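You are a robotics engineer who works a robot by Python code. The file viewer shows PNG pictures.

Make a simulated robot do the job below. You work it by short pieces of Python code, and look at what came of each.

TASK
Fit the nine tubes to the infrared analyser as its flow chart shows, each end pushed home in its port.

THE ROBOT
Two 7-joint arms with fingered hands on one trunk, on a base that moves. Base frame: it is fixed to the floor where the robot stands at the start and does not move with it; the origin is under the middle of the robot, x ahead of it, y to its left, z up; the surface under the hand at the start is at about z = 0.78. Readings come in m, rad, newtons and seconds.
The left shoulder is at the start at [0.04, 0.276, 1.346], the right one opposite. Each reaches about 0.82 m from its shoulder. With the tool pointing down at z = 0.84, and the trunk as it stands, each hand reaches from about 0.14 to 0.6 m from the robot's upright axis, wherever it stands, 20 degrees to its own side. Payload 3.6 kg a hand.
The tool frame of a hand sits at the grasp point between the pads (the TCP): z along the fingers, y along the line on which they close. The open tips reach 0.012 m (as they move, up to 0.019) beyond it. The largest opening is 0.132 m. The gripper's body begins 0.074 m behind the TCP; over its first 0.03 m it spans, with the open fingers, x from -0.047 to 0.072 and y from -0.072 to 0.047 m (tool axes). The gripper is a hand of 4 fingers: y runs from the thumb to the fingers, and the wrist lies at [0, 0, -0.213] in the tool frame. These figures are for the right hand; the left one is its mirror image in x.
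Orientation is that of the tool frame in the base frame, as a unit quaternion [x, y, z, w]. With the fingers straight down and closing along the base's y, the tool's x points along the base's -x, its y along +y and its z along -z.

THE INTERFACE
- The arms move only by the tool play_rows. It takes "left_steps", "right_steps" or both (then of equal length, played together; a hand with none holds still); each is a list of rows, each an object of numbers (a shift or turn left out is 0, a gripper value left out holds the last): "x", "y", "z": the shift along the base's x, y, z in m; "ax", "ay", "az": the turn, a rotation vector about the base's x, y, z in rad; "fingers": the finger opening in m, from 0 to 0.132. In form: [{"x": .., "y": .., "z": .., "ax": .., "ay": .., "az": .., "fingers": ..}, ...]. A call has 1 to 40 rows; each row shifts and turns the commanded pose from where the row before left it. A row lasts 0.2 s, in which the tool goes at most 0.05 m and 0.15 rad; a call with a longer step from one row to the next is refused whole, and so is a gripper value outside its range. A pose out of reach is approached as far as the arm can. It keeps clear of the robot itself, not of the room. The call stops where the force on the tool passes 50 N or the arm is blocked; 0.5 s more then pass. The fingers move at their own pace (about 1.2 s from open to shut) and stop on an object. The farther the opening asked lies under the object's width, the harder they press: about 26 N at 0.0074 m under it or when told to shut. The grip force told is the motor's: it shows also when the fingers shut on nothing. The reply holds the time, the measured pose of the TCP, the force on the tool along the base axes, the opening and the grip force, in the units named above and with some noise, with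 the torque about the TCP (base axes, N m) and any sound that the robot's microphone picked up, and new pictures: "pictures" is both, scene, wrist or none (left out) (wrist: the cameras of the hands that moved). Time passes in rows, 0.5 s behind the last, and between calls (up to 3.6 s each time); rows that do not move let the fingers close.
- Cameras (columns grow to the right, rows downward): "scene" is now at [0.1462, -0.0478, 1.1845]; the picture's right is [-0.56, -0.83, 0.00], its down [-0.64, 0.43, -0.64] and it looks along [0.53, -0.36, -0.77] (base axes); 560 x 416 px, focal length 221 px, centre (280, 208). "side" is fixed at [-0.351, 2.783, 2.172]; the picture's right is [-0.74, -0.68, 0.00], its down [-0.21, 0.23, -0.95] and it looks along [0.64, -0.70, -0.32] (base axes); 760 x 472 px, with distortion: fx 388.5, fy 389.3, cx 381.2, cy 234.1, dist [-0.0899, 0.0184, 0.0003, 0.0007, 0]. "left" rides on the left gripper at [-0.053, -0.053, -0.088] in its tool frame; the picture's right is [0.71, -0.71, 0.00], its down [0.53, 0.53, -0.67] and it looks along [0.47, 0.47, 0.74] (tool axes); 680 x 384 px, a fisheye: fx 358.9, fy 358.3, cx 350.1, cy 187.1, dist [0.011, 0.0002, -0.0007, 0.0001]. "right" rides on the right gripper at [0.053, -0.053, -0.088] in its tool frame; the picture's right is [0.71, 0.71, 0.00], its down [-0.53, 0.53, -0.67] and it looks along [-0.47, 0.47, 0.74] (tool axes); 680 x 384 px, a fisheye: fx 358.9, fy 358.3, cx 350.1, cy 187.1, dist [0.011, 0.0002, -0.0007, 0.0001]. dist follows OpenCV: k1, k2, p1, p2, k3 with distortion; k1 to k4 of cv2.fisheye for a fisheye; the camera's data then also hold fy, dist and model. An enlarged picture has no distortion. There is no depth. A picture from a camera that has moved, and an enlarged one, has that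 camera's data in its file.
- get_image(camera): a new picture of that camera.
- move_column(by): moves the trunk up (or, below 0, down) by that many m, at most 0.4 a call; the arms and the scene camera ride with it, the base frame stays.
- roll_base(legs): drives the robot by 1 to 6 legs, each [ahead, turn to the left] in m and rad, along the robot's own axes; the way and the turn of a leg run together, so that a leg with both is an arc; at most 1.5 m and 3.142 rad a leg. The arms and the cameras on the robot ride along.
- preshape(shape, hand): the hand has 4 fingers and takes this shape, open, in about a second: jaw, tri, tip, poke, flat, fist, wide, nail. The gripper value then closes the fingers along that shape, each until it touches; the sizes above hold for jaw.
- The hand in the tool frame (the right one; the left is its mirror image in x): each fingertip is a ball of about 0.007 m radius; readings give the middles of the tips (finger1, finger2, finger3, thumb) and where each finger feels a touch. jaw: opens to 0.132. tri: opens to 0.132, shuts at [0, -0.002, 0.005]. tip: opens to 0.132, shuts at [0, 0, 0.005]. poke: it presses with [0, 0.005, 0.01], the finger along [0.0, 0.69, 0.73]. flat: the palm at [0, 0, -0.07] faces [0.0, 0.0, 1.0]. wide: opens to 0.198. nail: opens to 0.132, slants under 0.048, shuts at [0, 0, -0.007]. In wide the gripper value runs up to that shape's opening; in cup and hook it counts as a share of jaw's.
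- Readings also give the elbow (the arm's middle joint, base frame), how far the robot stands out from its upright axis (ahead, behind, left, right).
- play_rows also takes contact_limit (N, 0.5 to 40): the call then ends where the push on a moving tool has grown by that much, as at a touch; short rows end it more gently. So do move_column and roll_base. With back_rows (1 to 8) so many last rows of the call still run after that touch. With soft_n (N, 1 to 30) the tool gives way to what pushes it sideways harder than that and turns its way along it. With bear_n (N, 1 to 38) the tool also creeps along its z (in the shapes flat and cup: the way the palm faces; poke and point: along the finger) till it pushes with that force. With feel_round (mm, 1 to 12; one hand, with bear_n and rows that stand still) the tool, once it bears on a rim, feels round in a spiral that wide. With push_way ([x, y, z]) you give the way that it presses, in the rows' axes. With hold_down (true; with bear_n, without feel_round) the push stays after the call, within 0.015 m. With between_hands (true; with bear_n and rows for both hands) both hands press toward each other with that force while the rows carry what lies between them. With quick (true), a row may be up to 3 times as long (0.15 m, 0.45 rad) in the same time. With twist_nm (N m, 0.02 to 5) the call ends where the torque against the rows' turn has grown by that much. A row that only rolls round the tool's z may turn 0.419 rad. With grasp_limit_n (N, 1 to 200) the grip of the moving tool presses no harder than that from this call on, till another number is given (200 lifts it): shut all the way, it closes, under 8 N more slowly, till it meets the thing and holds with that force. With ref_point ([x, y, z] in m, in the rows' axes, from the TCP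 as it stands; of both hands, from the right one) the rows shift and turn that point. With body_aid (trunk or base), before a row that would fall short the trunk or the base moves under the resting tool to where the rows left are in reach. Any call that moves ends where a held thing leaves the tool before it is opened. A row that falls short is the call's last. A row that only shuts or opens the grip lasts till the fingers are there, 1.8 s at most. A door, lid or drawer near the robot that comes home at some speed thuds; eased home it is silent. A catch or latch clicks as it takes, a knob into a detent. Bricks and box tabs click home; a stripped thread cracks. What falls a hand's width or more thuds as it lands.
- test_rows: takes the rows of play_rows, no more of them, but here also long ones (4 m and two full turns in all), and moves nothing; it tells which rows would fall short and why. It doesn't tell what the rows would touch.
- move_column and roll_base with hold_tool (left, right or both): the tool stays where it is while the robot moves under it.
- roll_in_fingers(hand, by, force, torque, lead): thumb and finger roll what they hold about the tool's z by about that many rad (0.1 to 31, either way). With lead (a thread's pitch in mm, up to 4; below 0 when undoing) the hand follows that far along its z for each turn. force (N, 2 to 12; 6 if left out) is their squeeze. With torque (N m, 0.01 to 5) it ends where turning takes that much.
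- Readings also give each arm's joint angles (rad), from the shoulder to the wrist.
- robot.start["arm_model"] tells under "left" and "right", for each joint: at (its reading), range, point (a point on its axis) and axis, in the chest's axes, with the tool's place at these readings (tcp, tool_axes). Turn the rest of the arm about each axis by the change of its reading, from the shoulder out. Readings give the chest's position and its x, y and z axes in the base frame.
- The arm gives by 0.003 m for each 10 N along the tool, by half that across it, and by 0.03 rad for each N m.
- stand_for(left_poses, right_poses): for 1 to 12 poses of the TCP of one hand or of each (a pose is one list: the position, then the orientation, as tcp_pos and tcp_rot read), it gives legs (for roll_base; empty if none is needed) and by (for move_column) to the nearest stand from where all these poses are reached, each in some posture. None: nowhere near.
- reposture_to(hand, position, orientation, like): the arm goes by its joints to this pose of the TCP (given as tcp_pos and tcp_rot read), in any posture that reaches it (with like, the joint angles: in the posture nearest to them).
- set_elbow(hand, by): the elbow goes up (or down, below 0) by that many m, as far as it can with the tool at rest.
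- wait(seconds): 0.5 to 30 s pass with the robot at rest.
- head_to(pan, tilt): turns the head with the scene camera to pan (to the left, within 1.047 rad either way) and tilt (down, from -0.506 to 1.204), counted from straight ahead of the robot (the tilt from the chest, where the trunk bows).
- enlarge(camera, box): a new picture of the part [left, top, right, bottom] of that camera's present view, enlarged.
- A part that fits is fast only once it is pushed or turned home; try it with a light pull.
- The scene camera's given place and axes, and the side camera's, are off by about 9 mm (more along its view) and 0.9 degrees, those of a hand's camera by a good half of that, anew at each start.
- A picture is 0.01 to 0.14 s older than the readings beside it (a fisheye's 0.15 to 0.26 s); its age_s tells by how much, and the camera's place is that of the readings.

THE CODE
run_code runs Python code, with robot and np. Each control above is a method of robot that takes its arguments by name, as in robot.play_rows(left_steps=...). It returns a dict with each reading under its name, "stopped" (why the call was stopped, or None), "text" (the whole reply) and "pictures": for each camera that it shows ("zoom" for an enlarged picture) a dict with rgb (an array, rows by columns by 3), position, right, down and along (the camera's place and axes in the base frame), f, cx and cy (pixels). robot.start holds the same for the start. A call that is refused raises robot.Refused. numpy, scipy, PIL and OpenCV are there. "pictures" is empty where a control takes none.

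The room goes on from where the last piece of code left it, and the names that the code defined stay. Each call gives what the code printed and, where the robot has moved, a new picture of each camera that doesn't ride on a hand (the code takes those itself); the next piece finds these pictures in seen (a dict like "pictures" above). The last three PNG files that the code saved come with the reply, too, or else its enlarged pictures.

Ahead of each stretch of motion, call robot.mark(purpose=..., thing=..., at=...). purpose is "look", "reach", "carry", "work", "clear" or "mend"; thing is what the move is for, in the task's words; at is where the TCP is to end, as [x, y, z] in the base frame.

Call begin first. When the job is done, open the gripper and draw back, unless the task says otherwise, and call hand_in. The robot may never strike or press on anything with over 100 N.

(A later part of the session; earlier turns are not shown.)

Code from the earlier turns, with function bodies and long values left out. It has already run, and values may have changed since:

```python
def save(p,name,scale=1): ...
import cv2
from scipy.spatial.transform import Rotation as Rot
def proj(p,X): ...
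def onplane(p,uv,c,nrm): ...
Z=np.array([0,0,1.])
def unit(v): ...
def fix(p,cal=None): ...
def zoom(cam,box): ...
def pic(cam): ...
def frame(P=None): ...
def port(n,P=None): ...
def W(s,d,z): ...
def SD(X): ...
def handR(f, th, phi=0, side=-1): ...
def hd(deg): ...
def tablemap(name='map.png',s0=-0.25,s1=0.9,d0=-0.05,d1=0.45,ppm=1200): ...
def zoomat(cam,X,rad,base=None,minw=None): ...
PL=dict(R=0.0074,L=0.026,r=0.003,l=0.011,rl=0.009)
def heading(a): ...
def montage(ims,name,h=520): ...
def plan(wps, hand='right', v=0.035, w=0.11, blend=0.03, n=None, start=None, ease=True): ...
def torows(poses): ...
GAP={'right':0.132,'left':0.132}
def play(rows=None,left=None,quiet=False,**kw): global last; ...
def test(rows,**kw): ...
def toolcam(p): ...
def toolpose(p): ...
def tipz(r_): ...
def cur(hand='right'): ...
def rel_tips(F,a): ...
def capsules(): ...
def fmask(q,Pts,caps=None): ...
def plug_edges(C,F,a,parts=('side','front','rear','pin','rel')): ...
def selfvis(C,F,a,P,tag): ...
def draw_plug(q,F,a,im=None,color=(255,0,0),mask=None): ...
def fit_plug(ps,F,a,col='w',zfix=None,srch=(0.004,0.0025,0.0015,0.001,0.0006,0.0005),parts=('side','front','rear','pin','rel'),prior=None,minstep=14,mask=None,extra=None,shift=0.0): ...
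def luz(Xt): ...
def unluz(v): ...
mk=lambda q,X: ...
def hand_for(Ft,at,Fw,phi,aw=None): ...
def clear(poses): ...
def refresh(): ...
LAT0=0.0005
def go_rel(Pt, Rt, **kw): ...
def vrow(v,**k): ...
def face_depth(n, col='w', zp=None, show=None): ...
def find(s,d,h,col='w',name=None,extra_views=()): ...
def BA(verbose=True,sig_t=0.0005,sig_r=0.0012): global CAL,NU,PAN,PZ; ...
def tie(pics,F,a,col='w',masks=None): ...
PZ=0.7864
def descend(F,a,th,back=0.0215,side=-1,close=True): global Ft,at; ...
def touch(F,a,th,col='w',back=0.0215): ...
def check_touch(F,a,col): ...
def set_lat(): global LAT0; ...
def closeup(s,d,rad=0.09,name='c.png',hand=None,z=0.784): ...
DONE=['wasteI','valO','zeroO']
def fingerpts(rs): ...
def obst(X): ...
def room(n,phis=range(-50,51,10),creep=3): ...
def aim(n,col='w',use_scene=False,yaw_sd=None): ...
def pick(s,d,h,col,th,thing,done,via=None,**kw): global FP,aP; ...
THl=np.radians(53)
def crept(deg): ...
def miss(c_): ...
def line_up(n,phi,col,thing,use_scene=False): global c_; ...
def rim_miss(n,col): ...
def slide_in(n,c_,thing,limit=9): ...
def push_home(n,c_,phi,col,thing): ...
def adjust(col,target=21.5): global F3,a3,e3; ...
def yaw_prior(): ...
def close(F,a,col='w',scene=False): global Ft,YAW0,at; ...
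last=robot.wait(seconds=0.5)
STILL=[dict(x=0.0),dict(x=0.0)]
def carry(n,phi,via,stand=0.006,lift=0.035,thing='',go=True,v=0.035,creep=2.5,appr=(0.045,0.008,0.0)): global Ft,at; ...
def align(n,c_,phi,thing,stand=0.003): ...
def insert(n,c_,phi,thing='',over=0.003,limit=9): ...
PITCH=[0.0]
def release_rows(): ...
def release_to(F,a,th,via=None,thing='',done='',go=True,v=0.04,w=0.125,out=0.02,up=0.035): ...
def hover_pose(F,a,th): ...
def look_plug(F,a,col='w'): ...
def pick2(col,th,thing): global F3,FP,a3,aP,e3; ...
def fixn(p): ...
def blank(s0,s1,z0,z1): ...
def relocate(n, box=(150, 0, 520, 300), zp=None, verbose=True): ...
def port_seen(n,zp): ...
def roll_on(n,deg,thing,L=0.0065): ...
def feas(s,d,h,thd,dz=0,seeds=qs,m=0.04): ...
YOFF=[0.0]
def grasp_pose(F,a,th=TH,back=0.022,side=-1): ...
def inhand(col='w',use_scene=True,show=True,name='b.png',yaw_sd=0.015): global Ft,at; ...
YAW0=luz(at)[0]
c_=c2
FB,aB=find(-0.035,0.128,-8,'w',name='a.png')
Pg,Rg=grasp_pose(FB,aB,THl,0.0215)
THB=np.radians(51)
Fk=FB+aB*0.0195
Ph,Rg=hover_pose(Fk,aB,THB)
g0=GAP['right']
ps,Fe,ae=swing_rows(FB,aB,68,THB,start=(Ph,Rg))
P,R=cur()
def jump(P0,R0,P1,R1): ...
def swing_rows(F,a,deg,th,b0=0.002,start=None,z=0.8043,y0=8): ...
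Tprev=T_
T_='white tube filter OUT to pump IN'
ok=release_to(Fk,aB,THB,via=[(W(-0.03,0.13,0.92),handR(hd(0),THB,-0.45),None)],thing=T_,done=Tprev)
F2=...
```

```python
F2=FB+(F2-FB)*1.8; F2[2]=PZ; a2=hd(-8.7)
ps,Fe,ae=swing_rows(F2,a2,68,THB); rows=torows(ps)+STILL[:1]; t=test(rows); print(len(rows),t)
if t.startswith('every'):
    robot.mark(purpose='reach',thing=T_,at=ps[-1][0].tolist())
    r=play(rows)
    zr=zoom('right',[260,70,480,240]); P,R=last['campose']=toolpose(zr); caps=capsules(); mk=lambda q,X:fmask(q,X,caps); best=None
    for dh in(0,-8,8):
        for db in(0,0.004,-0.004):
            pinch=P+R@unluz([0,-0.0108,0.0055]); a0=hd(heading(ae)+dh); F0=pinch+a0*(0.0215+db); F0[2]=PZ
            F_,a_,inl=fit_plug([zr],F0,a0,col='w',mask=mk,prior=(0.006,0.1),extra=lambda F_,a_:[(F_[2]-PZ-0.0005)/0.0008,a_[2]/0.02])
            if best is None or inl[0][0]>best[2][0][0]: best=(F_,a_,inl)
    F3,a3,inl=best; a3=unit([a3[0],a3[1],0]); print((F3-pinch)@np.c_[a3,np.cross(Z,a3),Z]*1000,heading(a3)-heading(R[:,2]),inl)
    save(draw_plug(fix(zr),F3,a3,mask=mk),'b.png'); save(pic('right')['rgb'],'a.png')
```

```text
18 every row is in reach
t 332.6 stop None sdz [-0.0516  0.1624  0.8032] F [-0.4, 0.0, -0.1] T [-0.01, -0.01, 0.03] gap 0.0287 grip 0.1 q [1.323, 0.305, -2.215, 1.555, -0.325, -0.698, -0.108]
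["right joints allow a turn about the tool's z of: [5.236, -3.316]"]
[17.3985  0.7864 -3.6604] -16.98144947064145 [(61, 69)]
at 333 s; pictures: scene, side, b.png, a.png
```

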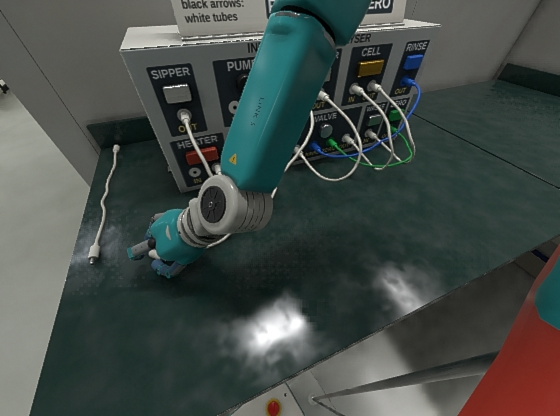

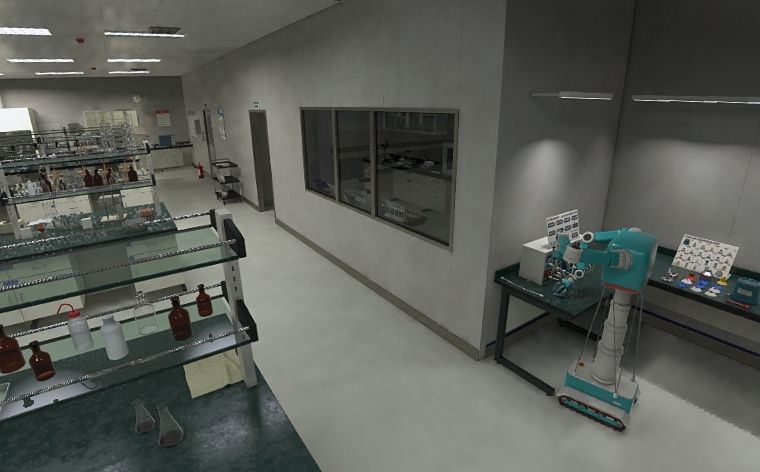

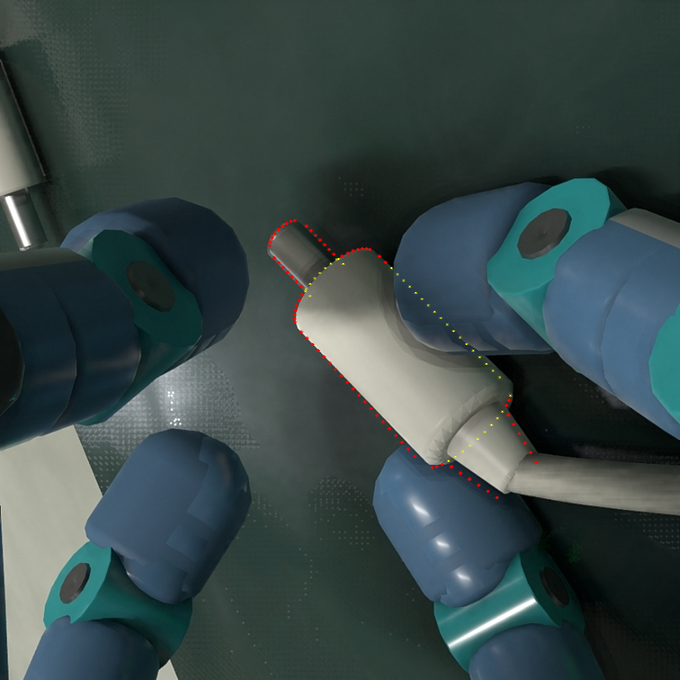

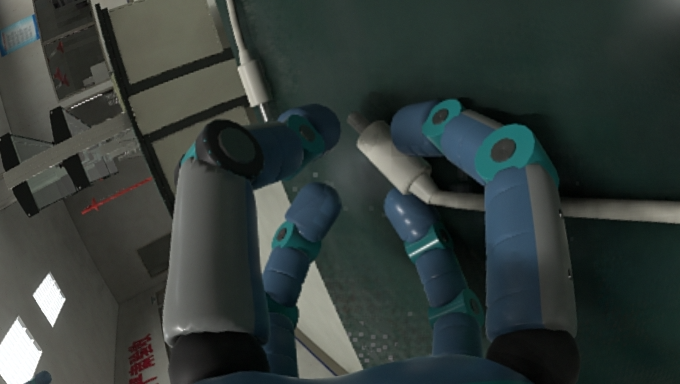

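```python
q=fix(zr); pts=[(525,472),(600,485),(675,490)]
J=F3-a3*0.034; B=np.c_[a3,np.cross(Z,a3),Z]
for uv in pts:
    X=onplane(q,np.array([uv],float),W(0,0,0.7850),Z)[0]; print((X-F3)@B*1000)
z2=zoom('right',[430,150,680,260]); q2=fix(z2); save(z2['rgb'],'a.png')
for yo in(0,4,8):
    YOFF[0]=yo; Pg,Rg=grasp_pose(F3,a3,THB,0.0215); YOFF[0]=0; Pg[2]=0.8025
    print(yo,[np.round(((Pg+Rg@(np.array([1,0,0])*r_+Z*zz))-F3)@B*1000,1) for r_,zz in[(0.0235,0.004),(0.033,-0.008),(0.047,-0.035)]])
print(heading(a3))
```

```text
[-33.9144   0.5118  -2.1792]
[-41.7509  -7.2568  -2.1792]
[-47.9716 -14.7845  -2.1792]
0 [array([-26.3, -16.6,  -0.1]), array([-39.9, -23.3,   2.2]), array([-67.1, -33.2,  11.5])]
4 [array([-25.2, -16.9,  -0.1]), array([-38.2, -24.6,   2.2]), array([-64.7, -36.3,  11.5])]
8 [array([-24. , -17.1,  -0.1]), array([-36.5, -25.7,   2.2]), array([-62. , -39.3,  11.5])]
42.69779844550624
at 333 s; pictures: a.png
```

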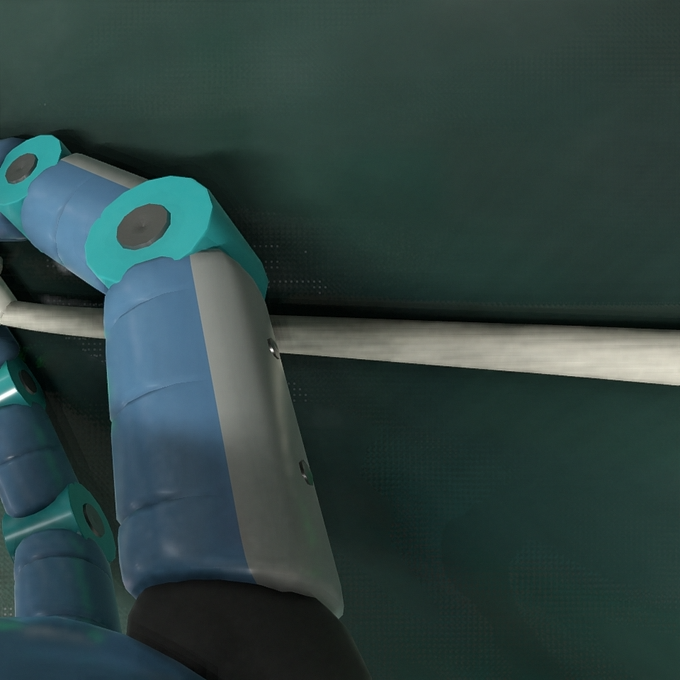

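```python
YOFF[0]=4; Pg,Rg=grasp_pose(F3,a3,THB,0.0217); YOFF[0]=0; Pg[2]=0.8038
rows=torows(plan([(Pg,Rg,None)],start=last['campose'],v=0.004,w=0.1,ease=False))+[vrow(-Z*0.0015)]*2
robot.mark(purpose='reach',thing=T_,at=Pg.tolist())
r=play(rows,contact_limit=3)
F3,a3,e3=check_touch(F3,a3,'w')
if 19.8<e3[0]<23.3 and abs(e3[1])<3 and abs(last['campose'][0][2]-0.802)<0.0022:
    close(F3,a3,'w'); room('pumpI',range(-80,21,10))
```

```text
t 334.3 stop None sdz [-0.0501  0.1658  0.8022] F [-0.1, 0.5, 1.6] T [0.04, 0.02, -0.05] gap 0.0285 grip 0.2 q [1.295, 0.243, -2.183, 1.585, -0.12, -0.935, -0.141]
['right_touch: [[0.0264, 0.0038, 0.0087], [0.0037, 0.0266, 0.0097], -, -]', "right joints allow a turn about the tool's z of: [4.712, -3.316]"]
face from pinch (along,left,up) [21.0613 -0.8363 -2.9787] yaw -0.8 [(52, 54)] tcp z 0.8031
t 336.0 stop None sdz [-0.0501  0.1657  0.802 ] F [-0.8, 0.0, 1.4] T [0.01, -0.04, -0.01] gap 0.004 grip 25.6 q [1.295, 0.243, -2.185, 1.583, -0.12, -0.935, -0.141]
['right_mean force: [-0.26, 0.05, 0.4]', 'right_touch: [[0.0118, 0.0029, 0.0071], [0.003, 0.0131, 0.0071], -, -]', "right joints allow a turn about the tool's z of: [4.712, -3.316]"]
[[0.0132, -0.0002, 0.0038], [0.0001, 0.0153, 0.0038], [-0.0061, 0.0003, 0.005], [0.0002, 0.0, 0.0023]]
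face [ 2.0985  0.8934 29.0508] theta 60.7 yaw 2.5 [(22, 24)] shift [0. 0. 0.]
pumpI  -80  10.6 sipO    f4 |   9.4 panel   f2 |  14.9 sipO    f2
pumpI  -70   5.6 sipO    f2 |   5.0 sipO    f2 |   8.0 sipO    f2
pumpI  -60  10.9 sipO    f2 |   9.4 panel   f2 |  10.8 sipO    f2
pumpI  -50  11.6 panel   f2 |   9.4 panel   f2 |  12.9 knob    f3
pumpI  -40  11.6 panel   f2 |   7.3 knob    f3 |   8.3 knob    f3
pumpI  -30  11.6 panel   f2 |   2.3 knob    f3 |   4.6 knob    f3
pumpI  -20   8.6 knob    f3 |  -1.7 knob    f3 |   2.4 knob    f3
pumpI  -10   6.3 knob    f3 |  -3.6 knob    f3 |   1.9 knob    f3
pumpI    0   4.8 knob    f3 |  -3.7 knob    f3 |   1.9 knob    f3
pumpI   10   4.3 knob    f3 |  -3.6 knob    f3 |   2.0 knob    f3
pumpI   20   4.6 knob    f3 |  -1.8 knob    f3 |   3.3 knob    f3
at 336 s; pictures: scene, side, b.png
```

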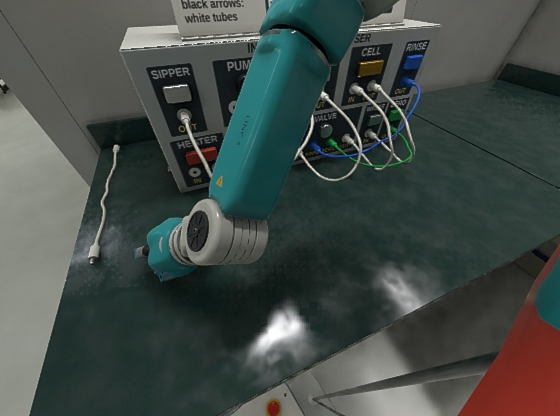

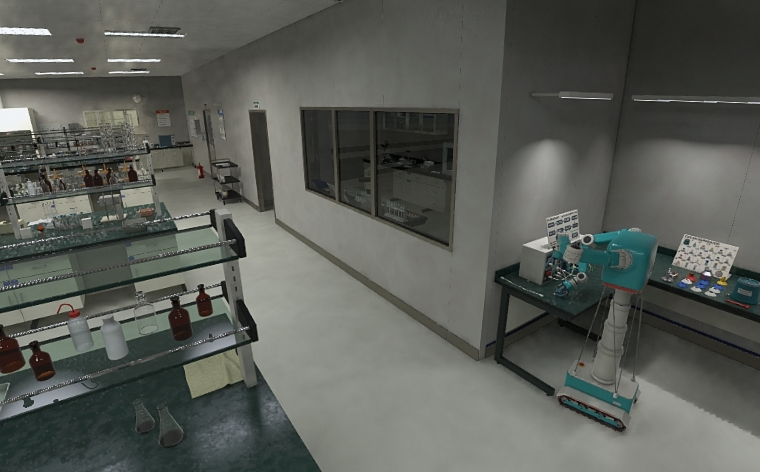

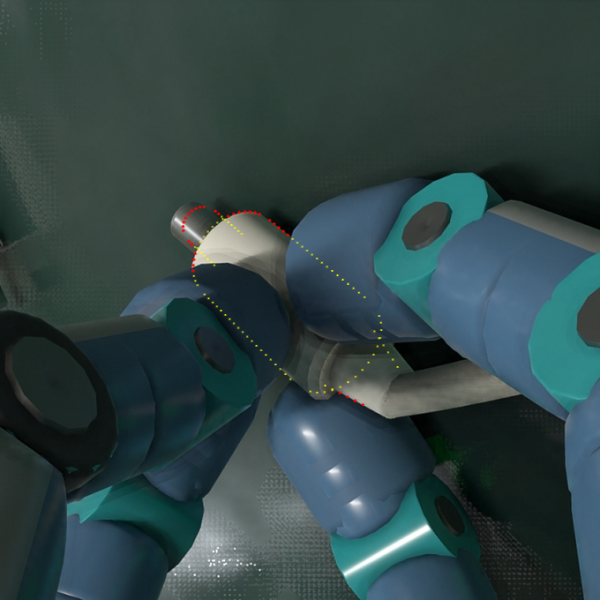

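```python
print(LAT0,YAW0)
zr=zoom('right',[280,80,480,230]); P,R=toolpose(zr); caps=capsules(); mk=lambda q,X:fmask(q,X,caps); res=[]
for th0 in(48,52,56):
  for yw in(-6,-2,2):
    for L in(0.021,0.023):
        a0=unit(unluz([np.radians(yw),np.cos(np.radians(th0)),np.sin(np.radians(th0))])); a0=unit(unluz([np.radians(yw),np.sin(np.radians(90-th0)),np.cos(np.radians(90-th0))]))
        F0=unluz([LAT0,-0.0108,0.0058])+a0*L
        def extra(F_,a_):
            Fh=luz(R.T@(F_-P)); ah=luz(R.T@a_); return [((Fh-0.02*ah)[0]-LAT0)/0.0003,(ah[0]-np.radians(yw))/0.05]
        F,a,inl=fit_plug([zr],P+R@F0,R@a0,col='w',mask=mk,shift=0.001,extra=extra,srch=(0.002,0.0015,0.001,0.0007,0.0005,0.0005))
        h=luz(R.T@a); res.append((inl[0],np.round(luz(R.T@(F-P))*1000,1),round(np.degrees(np.arctan2(h[2],h[1])),1),round(np.degrees(h[0]),1),F,a))
res.sort(key=lambda x:-(3*x[0][0]-x[0][1]))
for x in res[:10]: print(x[:4])
montage([draw_plug(fix(zr),x[4],x[5],mask=mk) for x in res[:2]],'b.png',650)
```

```text
0.0012363961030678926 0.04877337128206932
((32, 32), array([-0.1,  1.5, 25.7]), np.float64(53.4), np.float64(-3.2))
((32, 32), array([-0.1,  1.5, 25.7]), np.float64(53.4), np.float64(-3.2))
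((32, 32), array([-0.1,  1.5, 25.7]), np.float64(53.4), np.float64(-3.2))
((32, 32), array([-0.1,  1.5, 25.7]), np.float64(53.4), np.float64(-3.2))
((32, 32), array([-0.1,  1.5, 25.7]), np.float64(53.4), np.float64(-3.2))
((22, 27), array([ 1.6,  1. , 28.4]), np.float64(58.8), np.float64(0.8))
((20, 22), array([-2.9,  4. , 20.4]), np.float64(39.0), np.float64(-11.4))
((21, 25), array([ 0.6,  2.9, 24.8]), np.float64(51.0), np.float64(-1.2))
((20, 23), array([-2.7,  4. , 20.6]), np.float64(39.4), np.float64(-11.1))
((20, 27), array([ 1.5,  2.7, 26. ]), np.float64(53.5), np.float64(1.1))
at 336 s; pictures: b.png
```

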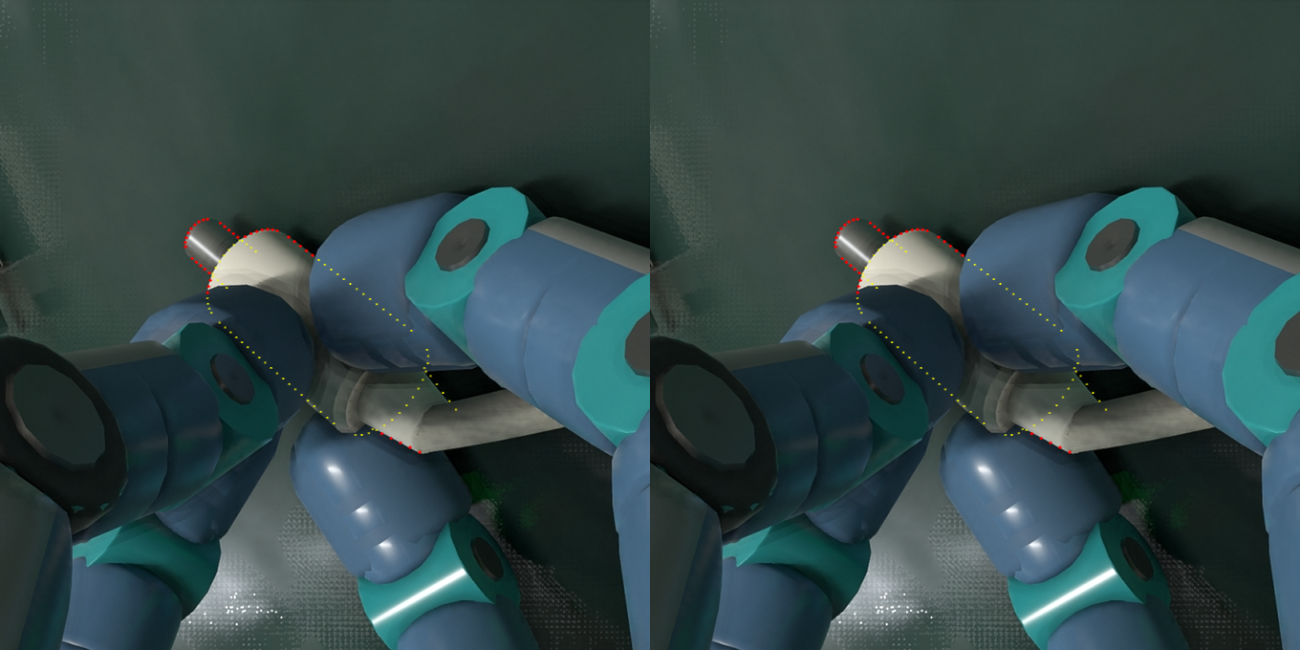

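```python
_,_,_,_,F,a=res[0]; Ft,at=R.T@(F-P),R.T@a; YAW0=luz(at)[0]
Fc,ac=crept(2.5); Pt,Rt=hand_for(Fc,ac,port('pumpI')-frame()[1]*0.017,np.radians(-35))
robot.mark(purpose='carry',thing=T_,at=Pt.tolist())
r=play([vrow(Z*0.006),vrow(Z*0.012)]); set_lat(); print(r['right_fingertips'])
inhand('w',use_scene=False,yaw_sd=0.03); room('pumpI',range(-60,-19,10),creep=2)
```

```text
t 336.8 stop None sdz [-0.0495  0.1669  0.8208] F [-0.5, 0.5, -0.1] T [0.01, 0.03, 0.01] gap 0.004 grip 26.1 q [1.333, 0.265, -2.171, 1.646, -0.091, -0.956, -0.159]
['right_touch: [[0.012, 0.003, 0.007], [0.003, 0.0135, 0.0077], -, -]', "right joints allow a turn about the tool's z of: [4.712, -3.316]"]
[[0.0132, -0.0002, 0.0038], [0.0001, 0.0153, 0.0038], [-0.0061, 0.0003, 0.005], [0.0002, 0.0, 0.0023]]
face [ 0.8658  0.9756 25.5245] theta 54.5 yaw -1.1 [(29, 29)] shift [0. 0. 0.]
pumpI  -60   7.4 panel   f2 |   4.5 panel   f3 |  10.1 sipO    f2
pumpI  -50   7.4 panel   f2 |   4.5 panel   f3 |  10.9 knob    f3
pumpI  -40   7.4 panel   f2 |   4.5 panel   f3 |   5.7 knob    f3
pumpI  -30   7.4 panel   f2 |   0.1 knob    f3 |   0.7 knob    f3
pumpI  -20   3.4 knob    f3 |  -6.4 knob    f3 |  -2.7 knob    f3
at 337 s; pictures: scene, side, b.png
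```

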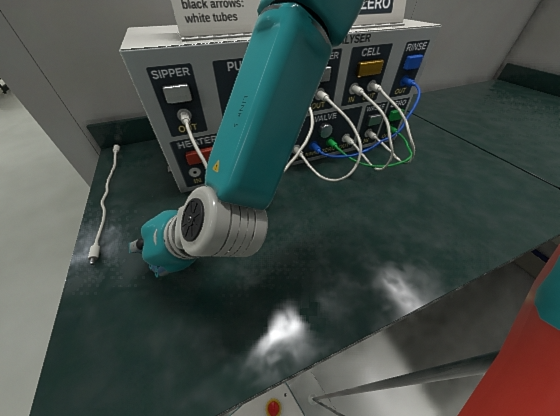

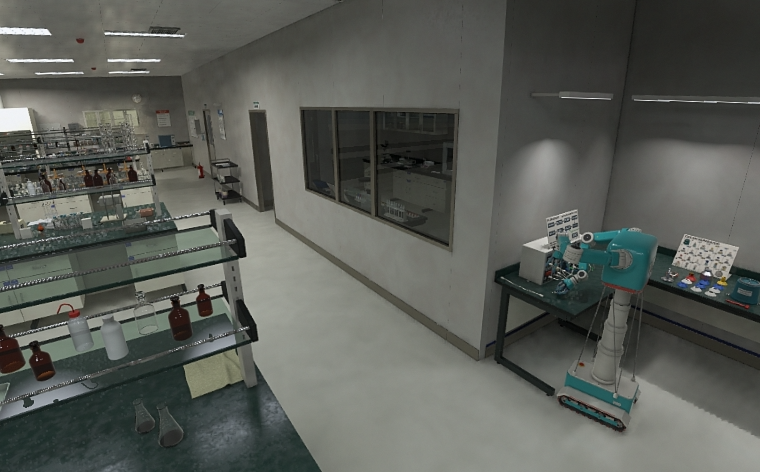

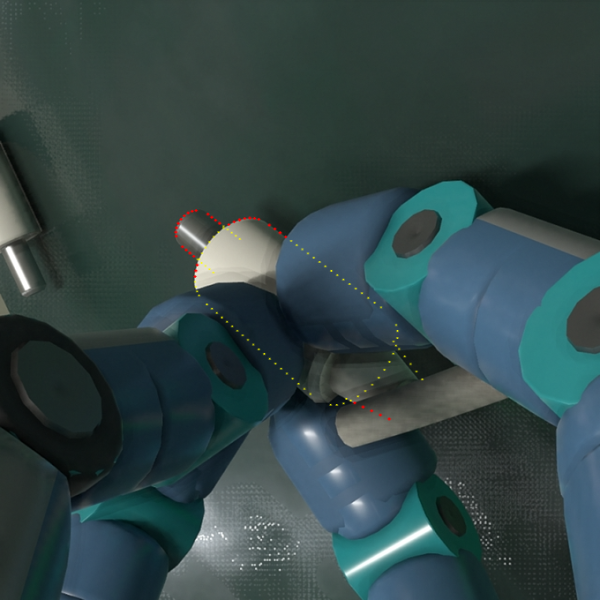

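```python
save(pic('right')['rgb'],'a.png'); save(zoom('right',[350,130,520,260])['rgb'],'b.png'); save(zoomat('scene',W(0.0,0.17,0.8),0.12)['rgb'],'c.png')
```

```text
at 337 s; pictures: a.png, b.png, c.png
```

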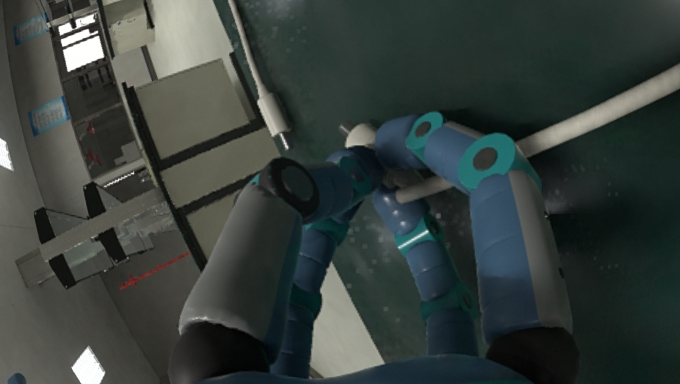

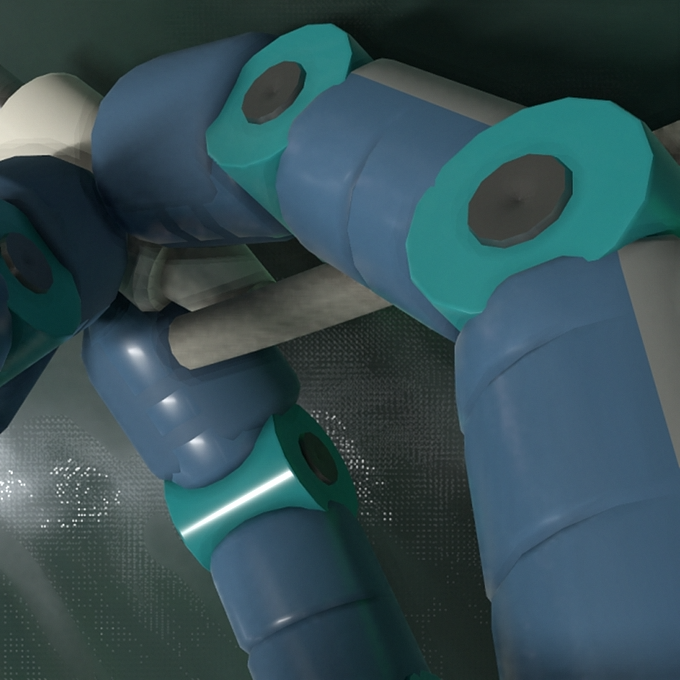

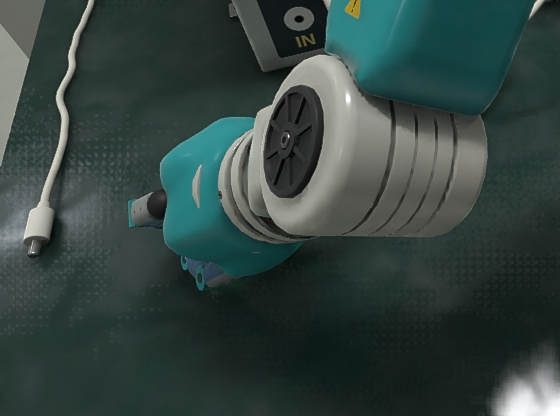

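```python
P,R=cur(); Jn=P+R@(Ft-at*0.034)
try:
    zl=zoomat('left',Jn,0.05); save(zl['rgb'],'a.png')
except Exception as e: print(e); save(pic('left')['rgb'],'a.png')
zb=zoom('right',[300,100,560,260]); q=fix(zb); im=zb['rgb'].copy()
for X,c in[(Jn,(255,0,0)),(Jn-Z*0.018,(0,255,0)),(Jn+Z*0.005,(0,0,255))]:
    u=proj(q,X[None])[0]; cv2.circle(im,(int(u[0]),int(u[1])),4,c,-1)
save(im,'b.png')
```

```text
'NoneType' object is not subscriptable
at 337 s; pictures: a.png, b.png
```

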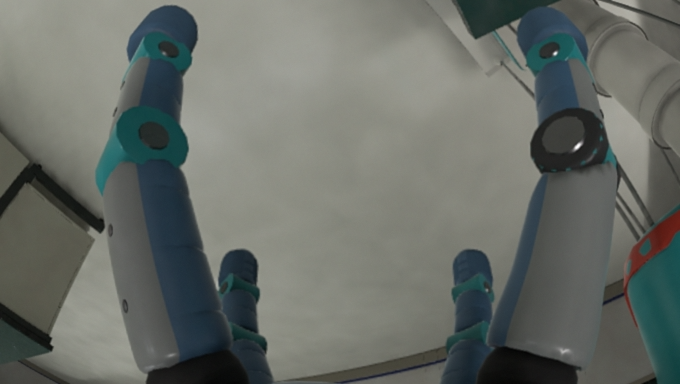

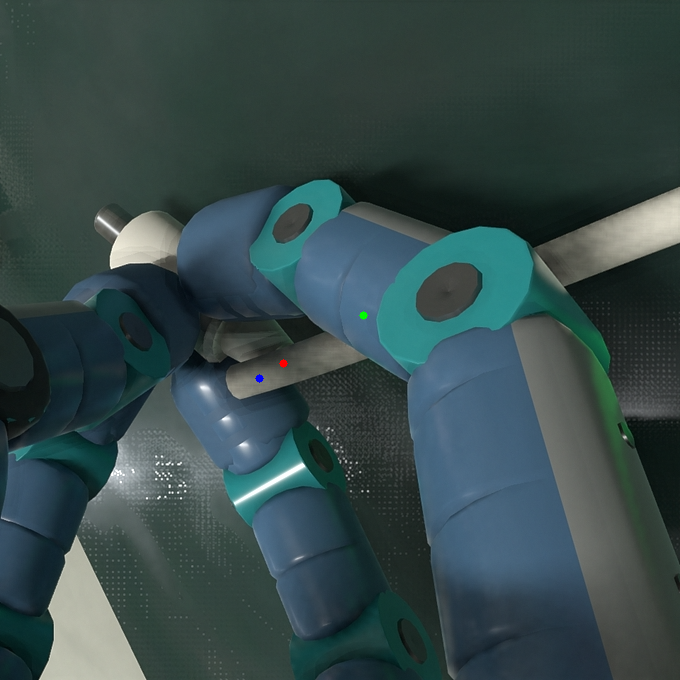

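```python
YAW0=luz(at)[0]; ph=-42
if carry('pumpI',ph,[(-0.03,0.2,0.89,42,-8),(0.115,0.175,0.965,12,ph*0.75)],thing=T_,lift=0,creep=2):
    line_up('pumpI',ph,'w',T_)
```

```text
19 ('panel', (0.044, 'kn3', 15), 'table', (0.027, 'kn1', 0)) every row is in reach
t 340.6 stop None sdz [0.1469 0.0366 0.9667] F [-0.2, 0.4, 0.4] T [-0.01, 0.05, 0.0] gap 0.0039 grip 26.1 q [1.646, 0.429, -2.135, 1.747, 0.808, -1.606, -0.574]
['right_mean force: [-0.34, -0.29, -0.41]', 'right_touch: [[0.0123, 0.0042, 0.0098], [0.003, 0.0139, 0.0092], -, -]', "right joints allow a turn about the tool's z of: [5.061, -2.618]"]
face [ 1.3373  0.8062 25.1042] theta 52.2 yaw -0.2 [(24, 29)] shift [0. 0. 0.]
print match: n 48 rms 0.33 port off [-0.7466  0.6165  0.0693] depth sd 0.14
ring [-0.7538  0.6165  0.0837] 12.17 0.9
pin tip from port (s,d,z) [ 2.042   4.9363 -2.1361] yaw 0.6 pitch -0.7
t 341.4 stop None sdz [0.1447 0.0355 0.9669] F [0.4, 1.5, 0.0] T [-0.03, -0.01, -0.01] gap 0.0039 grip 25.6 q [1.644, 0.408, -2.131, 1.717, 0.82, -1.623, -0.579]
['right_touch: [[0.0131, 0.0042, 0.0095], [0.0035, 0.0131, 0.0093], -, -]', "right joints allow a turn about the tool's z of: [5.061, -2.618]"]
face [ 1.5004  0.7483 25.2786] theta 52.6 yaw 0.2 [(30, 35)] shift [0. 0. 0.]
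print match: n 48 rms 0.27 port off [-0.9524  1.0968  0.0179] depth sd 0.12
ring [-0.9739  1.0968 -0.1072] 12.15 0.85
pin tip from port (s,d,z) [-0.5377  2.5829 -0.4357] yaw -0.1 pitch -0.4
at 341 s; pictures: scene, side, b.png
```

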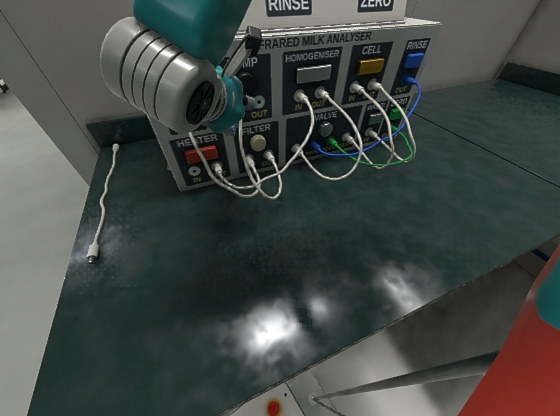

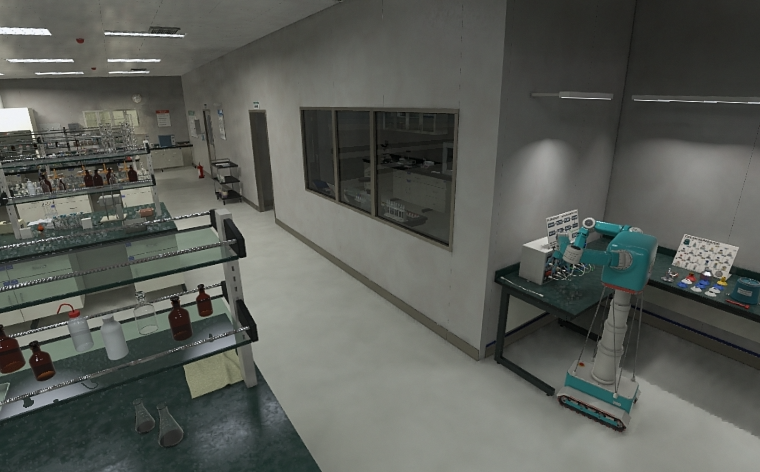

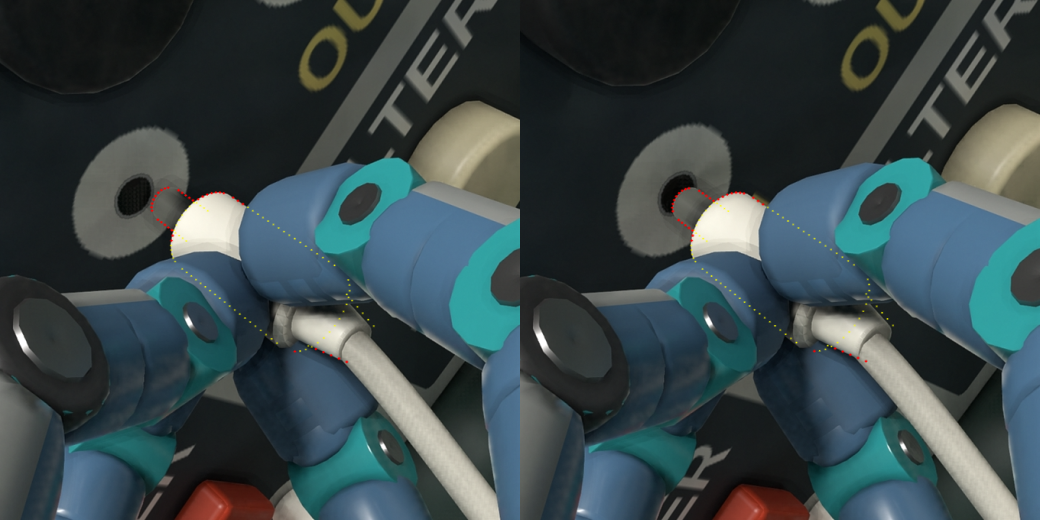

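```python
ok=push_home('pumpI',c_,ph,'w',T_); print(ok); tablemap()
```

```text
t 343.9 stop stopped in row 9 (right hand): the force on the tool changed by as much as was asked; the commanded pose now lies on the row's line, as far along as the tool got sdz [0.1459 0.0231 0.9675] F [-2.6, 0.6, -1.6] T [0.02, 0.05, -0.02] gap 0.0037 grip 25.7 q [1.641, 0.415, -2.131, 1.681, 0.815, -1.593, -0.611]
['right_touch: [[0.0121, 0.0041, 0.0094], [0.0035, 0.0141, 0.0093], -, -]', "right joints allow a turn about the tool's z of: [5.061, -2.618]", "stopped in row 9 (right hand): the force on the tool changed by as much as was asked; the commanded pose now lies on the row's line, as far along as the tool got"]
face from port (s,d,z) [ 1.0496  0.9337 -0.0339] push 2.7
face before panel by 2.0 mm
False
at 344 s; pictures: scene, side, a.png, map.png
```

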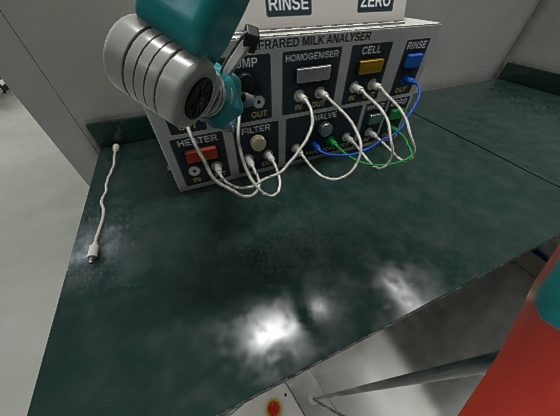

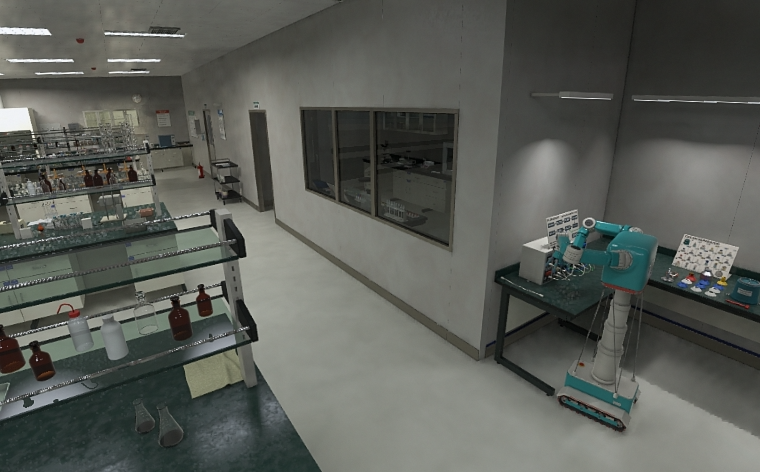

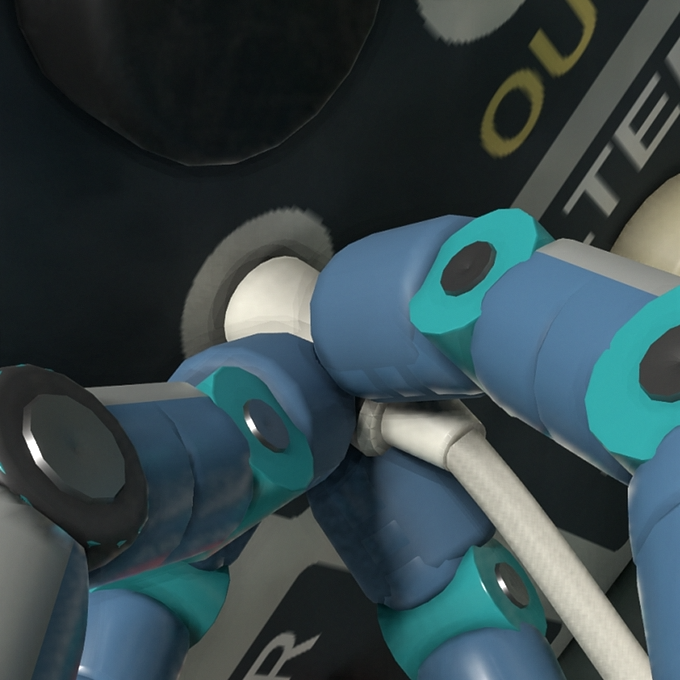

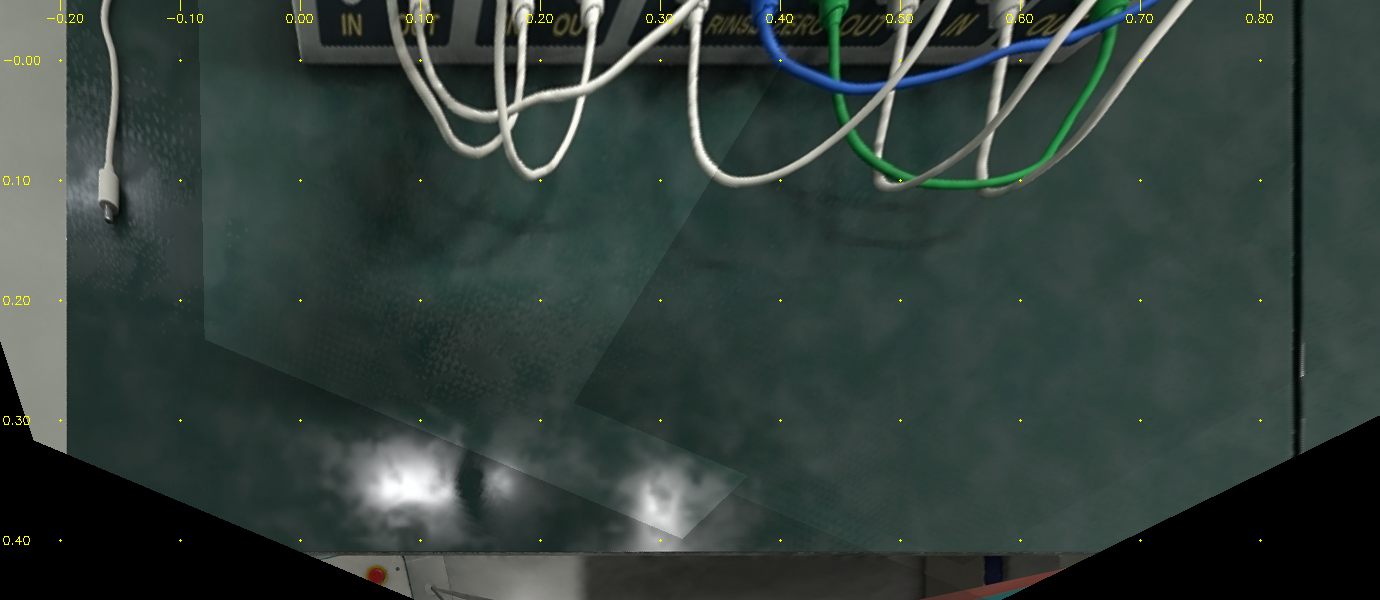

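```python
N=frame()[1]; P,R=cur(); robot.mark(purpose='work',thing=T_,at=(P+N*0.003).tolist())
r=play([vrow(N*0.0012)]*3,contact_limit=9); P2,R2_=cur(); print((SD(P2+R2_@Ft)-SD(c_))*1000)
if 'snap' in r['text']: DONE.append('pumpI')
save(zoom('right',[280,80,480,230])['rgb'],'a.png'); print(DONE)
```

```text
t 344.9 stop None sdz [0.1458 0.0229 0.9676] F [-8.3, 0.9, -3.1] T [0.03, 0.1, -0.1] gap 0.0037 grip 26.4 q [1.641, 0.417, -2.131, 1.677, 0.819, -1.588, -0.616]
['right_touch: [[0.0118, 0.0031, 0.0089], [0.0027, 0.0142, 0.0088], -, -]', "right joints allow a turn about the tool's z of: [5.061, -2.618]"]
[ 0.8844  1.0745 -0.296 ]
['wasteI', 'valO', 'zeroO', 'valZ', 'valR', 'valI', 'rinO', 'cellO', 'cellI', 'filtO', 'filtI', 'heatO', 'homO', 'homI', 'sipO']
at 345 s; pictures: scene, side, a.png
```

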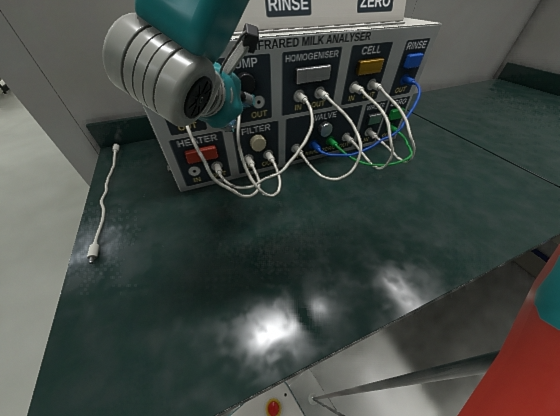

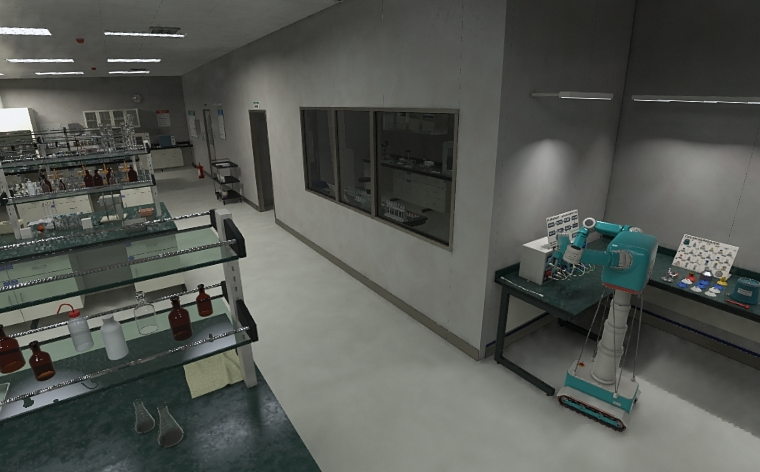

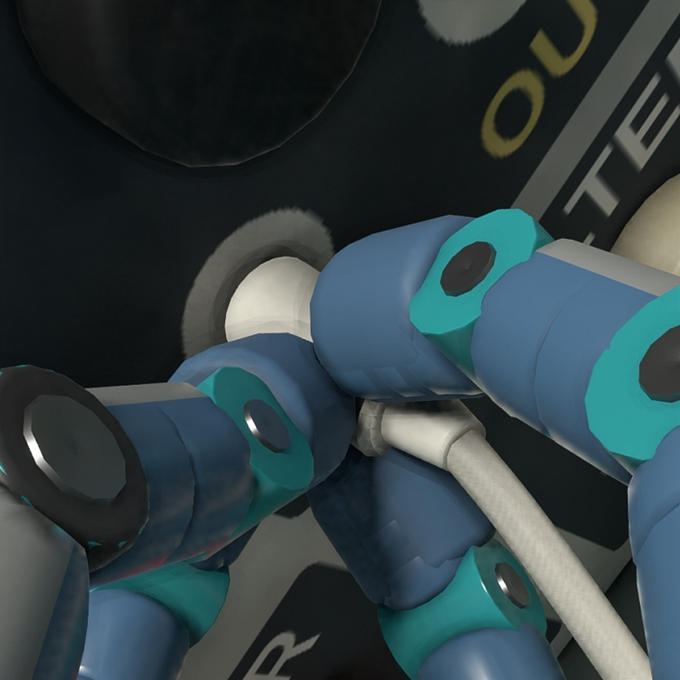

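```python
zr=zoom('right',[280,80,480,230]); P,R=toolpose(zr); caps=capsules(); mk=lambda q,X:fmask(q,X,caps); res=[]
cc=port_seen('pumpI',zr); print('port',SD(cc))
for th0 in(44,48,52,56):
  for yw in(-8,-4,0,4,8):
        a0=unit(unluz([np.radians(yw),np.sin(np.radians(90-th0)),np.cos(np.radians(90-th0))])); aw=R@a0
        F0=cc-N*0.001
        def extra(F_,a_):
            e=F_+a_*0.003-cc; e=e-(e@N)*N; return list(e/0.0007)+[(luz(R.T@a_)[0]-np.radians(yw))/0.1]
        F,a,inl=fit_plug([zr],F0,aw,col='w',mask=mk,shift=0.001,extra=extra,srch=(0.002,0.0015,0.001,0.0007,0.0005,0.0005),parts=('side','front','rear','rel'))
        h=luz(R.T@a); res.append((inl[0],np.round((SD(F)-SD(cc))*1000,1),'head %.1f pitch %.1f'%(heading(a),np.degrees(a[2])),np.round(luz(R.T@(F-P))*1000,1),round(np.degrees(np.arctan2(h[2],h[1])),1),round(np.degrees(h[0]),1),F,a))
res.sort(key=lambda x:-(3*x[0][0]-x[0][1]))
for x in res[:10]: print(x[:6])
montage([draw_plug(fix(zr),res[0][6],res[0][7],mask=mk),draw_plug(fix(zr),P+R@Ft,R@at,mask=mk)],'b.png',680)
save(zoomat('scene',port('pumpI')-N*0.02,0.05)['rgb'],'a.png'); print(PL)
```

```text
print match: n 63 rms 0.23 port off [-0.3392  0.3798  0.1802] depth sd 0.08
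ring [-0.3306  0.3798  0.1566] 12.14 0.51
port [0.1546 0.0004 0.9567]
((16, 16), array([-0.1,  2.2,  0.1]), 'head 0.8 pitch -3.9', array([ 1.8,  0.5, 24.5]), np.float64(54.3), np.float64(3.2))
((16, 16), array([-0.1,  2.2,  0.1]), 'head 0.7 pitch -4.0', array([ 1.8,  0.4, 24.5]), np.float64(54.4), np.float64(3.2))
((15, 16), array([-0.1,  1.6, -0.1]), 'head 0.6 pitch 0.9', array([ 2. ,  0.7, 25.1]), np.float64(50.8), np.float64(-0.1))
((15, 16), array([-0.1,  1.7, -0. ]), 'head 0.7 pitch -0.3', array([ 2. ,  0.7, 24.9]), np.float64(51.6), np.float64(0.7))
((15, 16), array([-0.1,  1.6, -0.1]), 'head 0.6 pitch 0.8', array([ 2. ,  0.7, 25.1]), np.float64(50.9), np.float64(-0.1))
((15, 16), array([-0.1,  1.7, -0. ]), 'head 0.7 pitch -0.3', array([ 2. ,  0.7, 24.9]), np.float64(51.7), np.float64(0.7))
((15, 16), array([-0.1,  1.9,  0. ]), 'head 0.7 pitch -1.4', array([ 1.9,  0.6, 24.8]), np.float64(52.5), np.float64(1.5))
((15, 16), array([-0.1,  1.6, -0.1]), 'head 0.6 pitch 0.8', array([ 2. ,  0.7, 25.1]), np.float64(50.9), np.float64(-0.1))
((15, 16), array([-0.1,  1.7, -0. ]), 'head 0.7 pitch -0.4', array([ 2. ,  0.7, 24.9]), np.float64(51.7), np.float64(0.7))
((15, 16), array([-0.1,  1.9,  0. ]), 'head 0.7 pitch -1.5', array([ 1.9,  0.6, 24.8]), np.float64(52.5), np.float64(1.5))
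{'R': 0.007, 'L': 0.0257, 'r': 0.003, 'l': 0.011, 'rl': 0.009}
at 345 s; pictures: b.png, a.png
```

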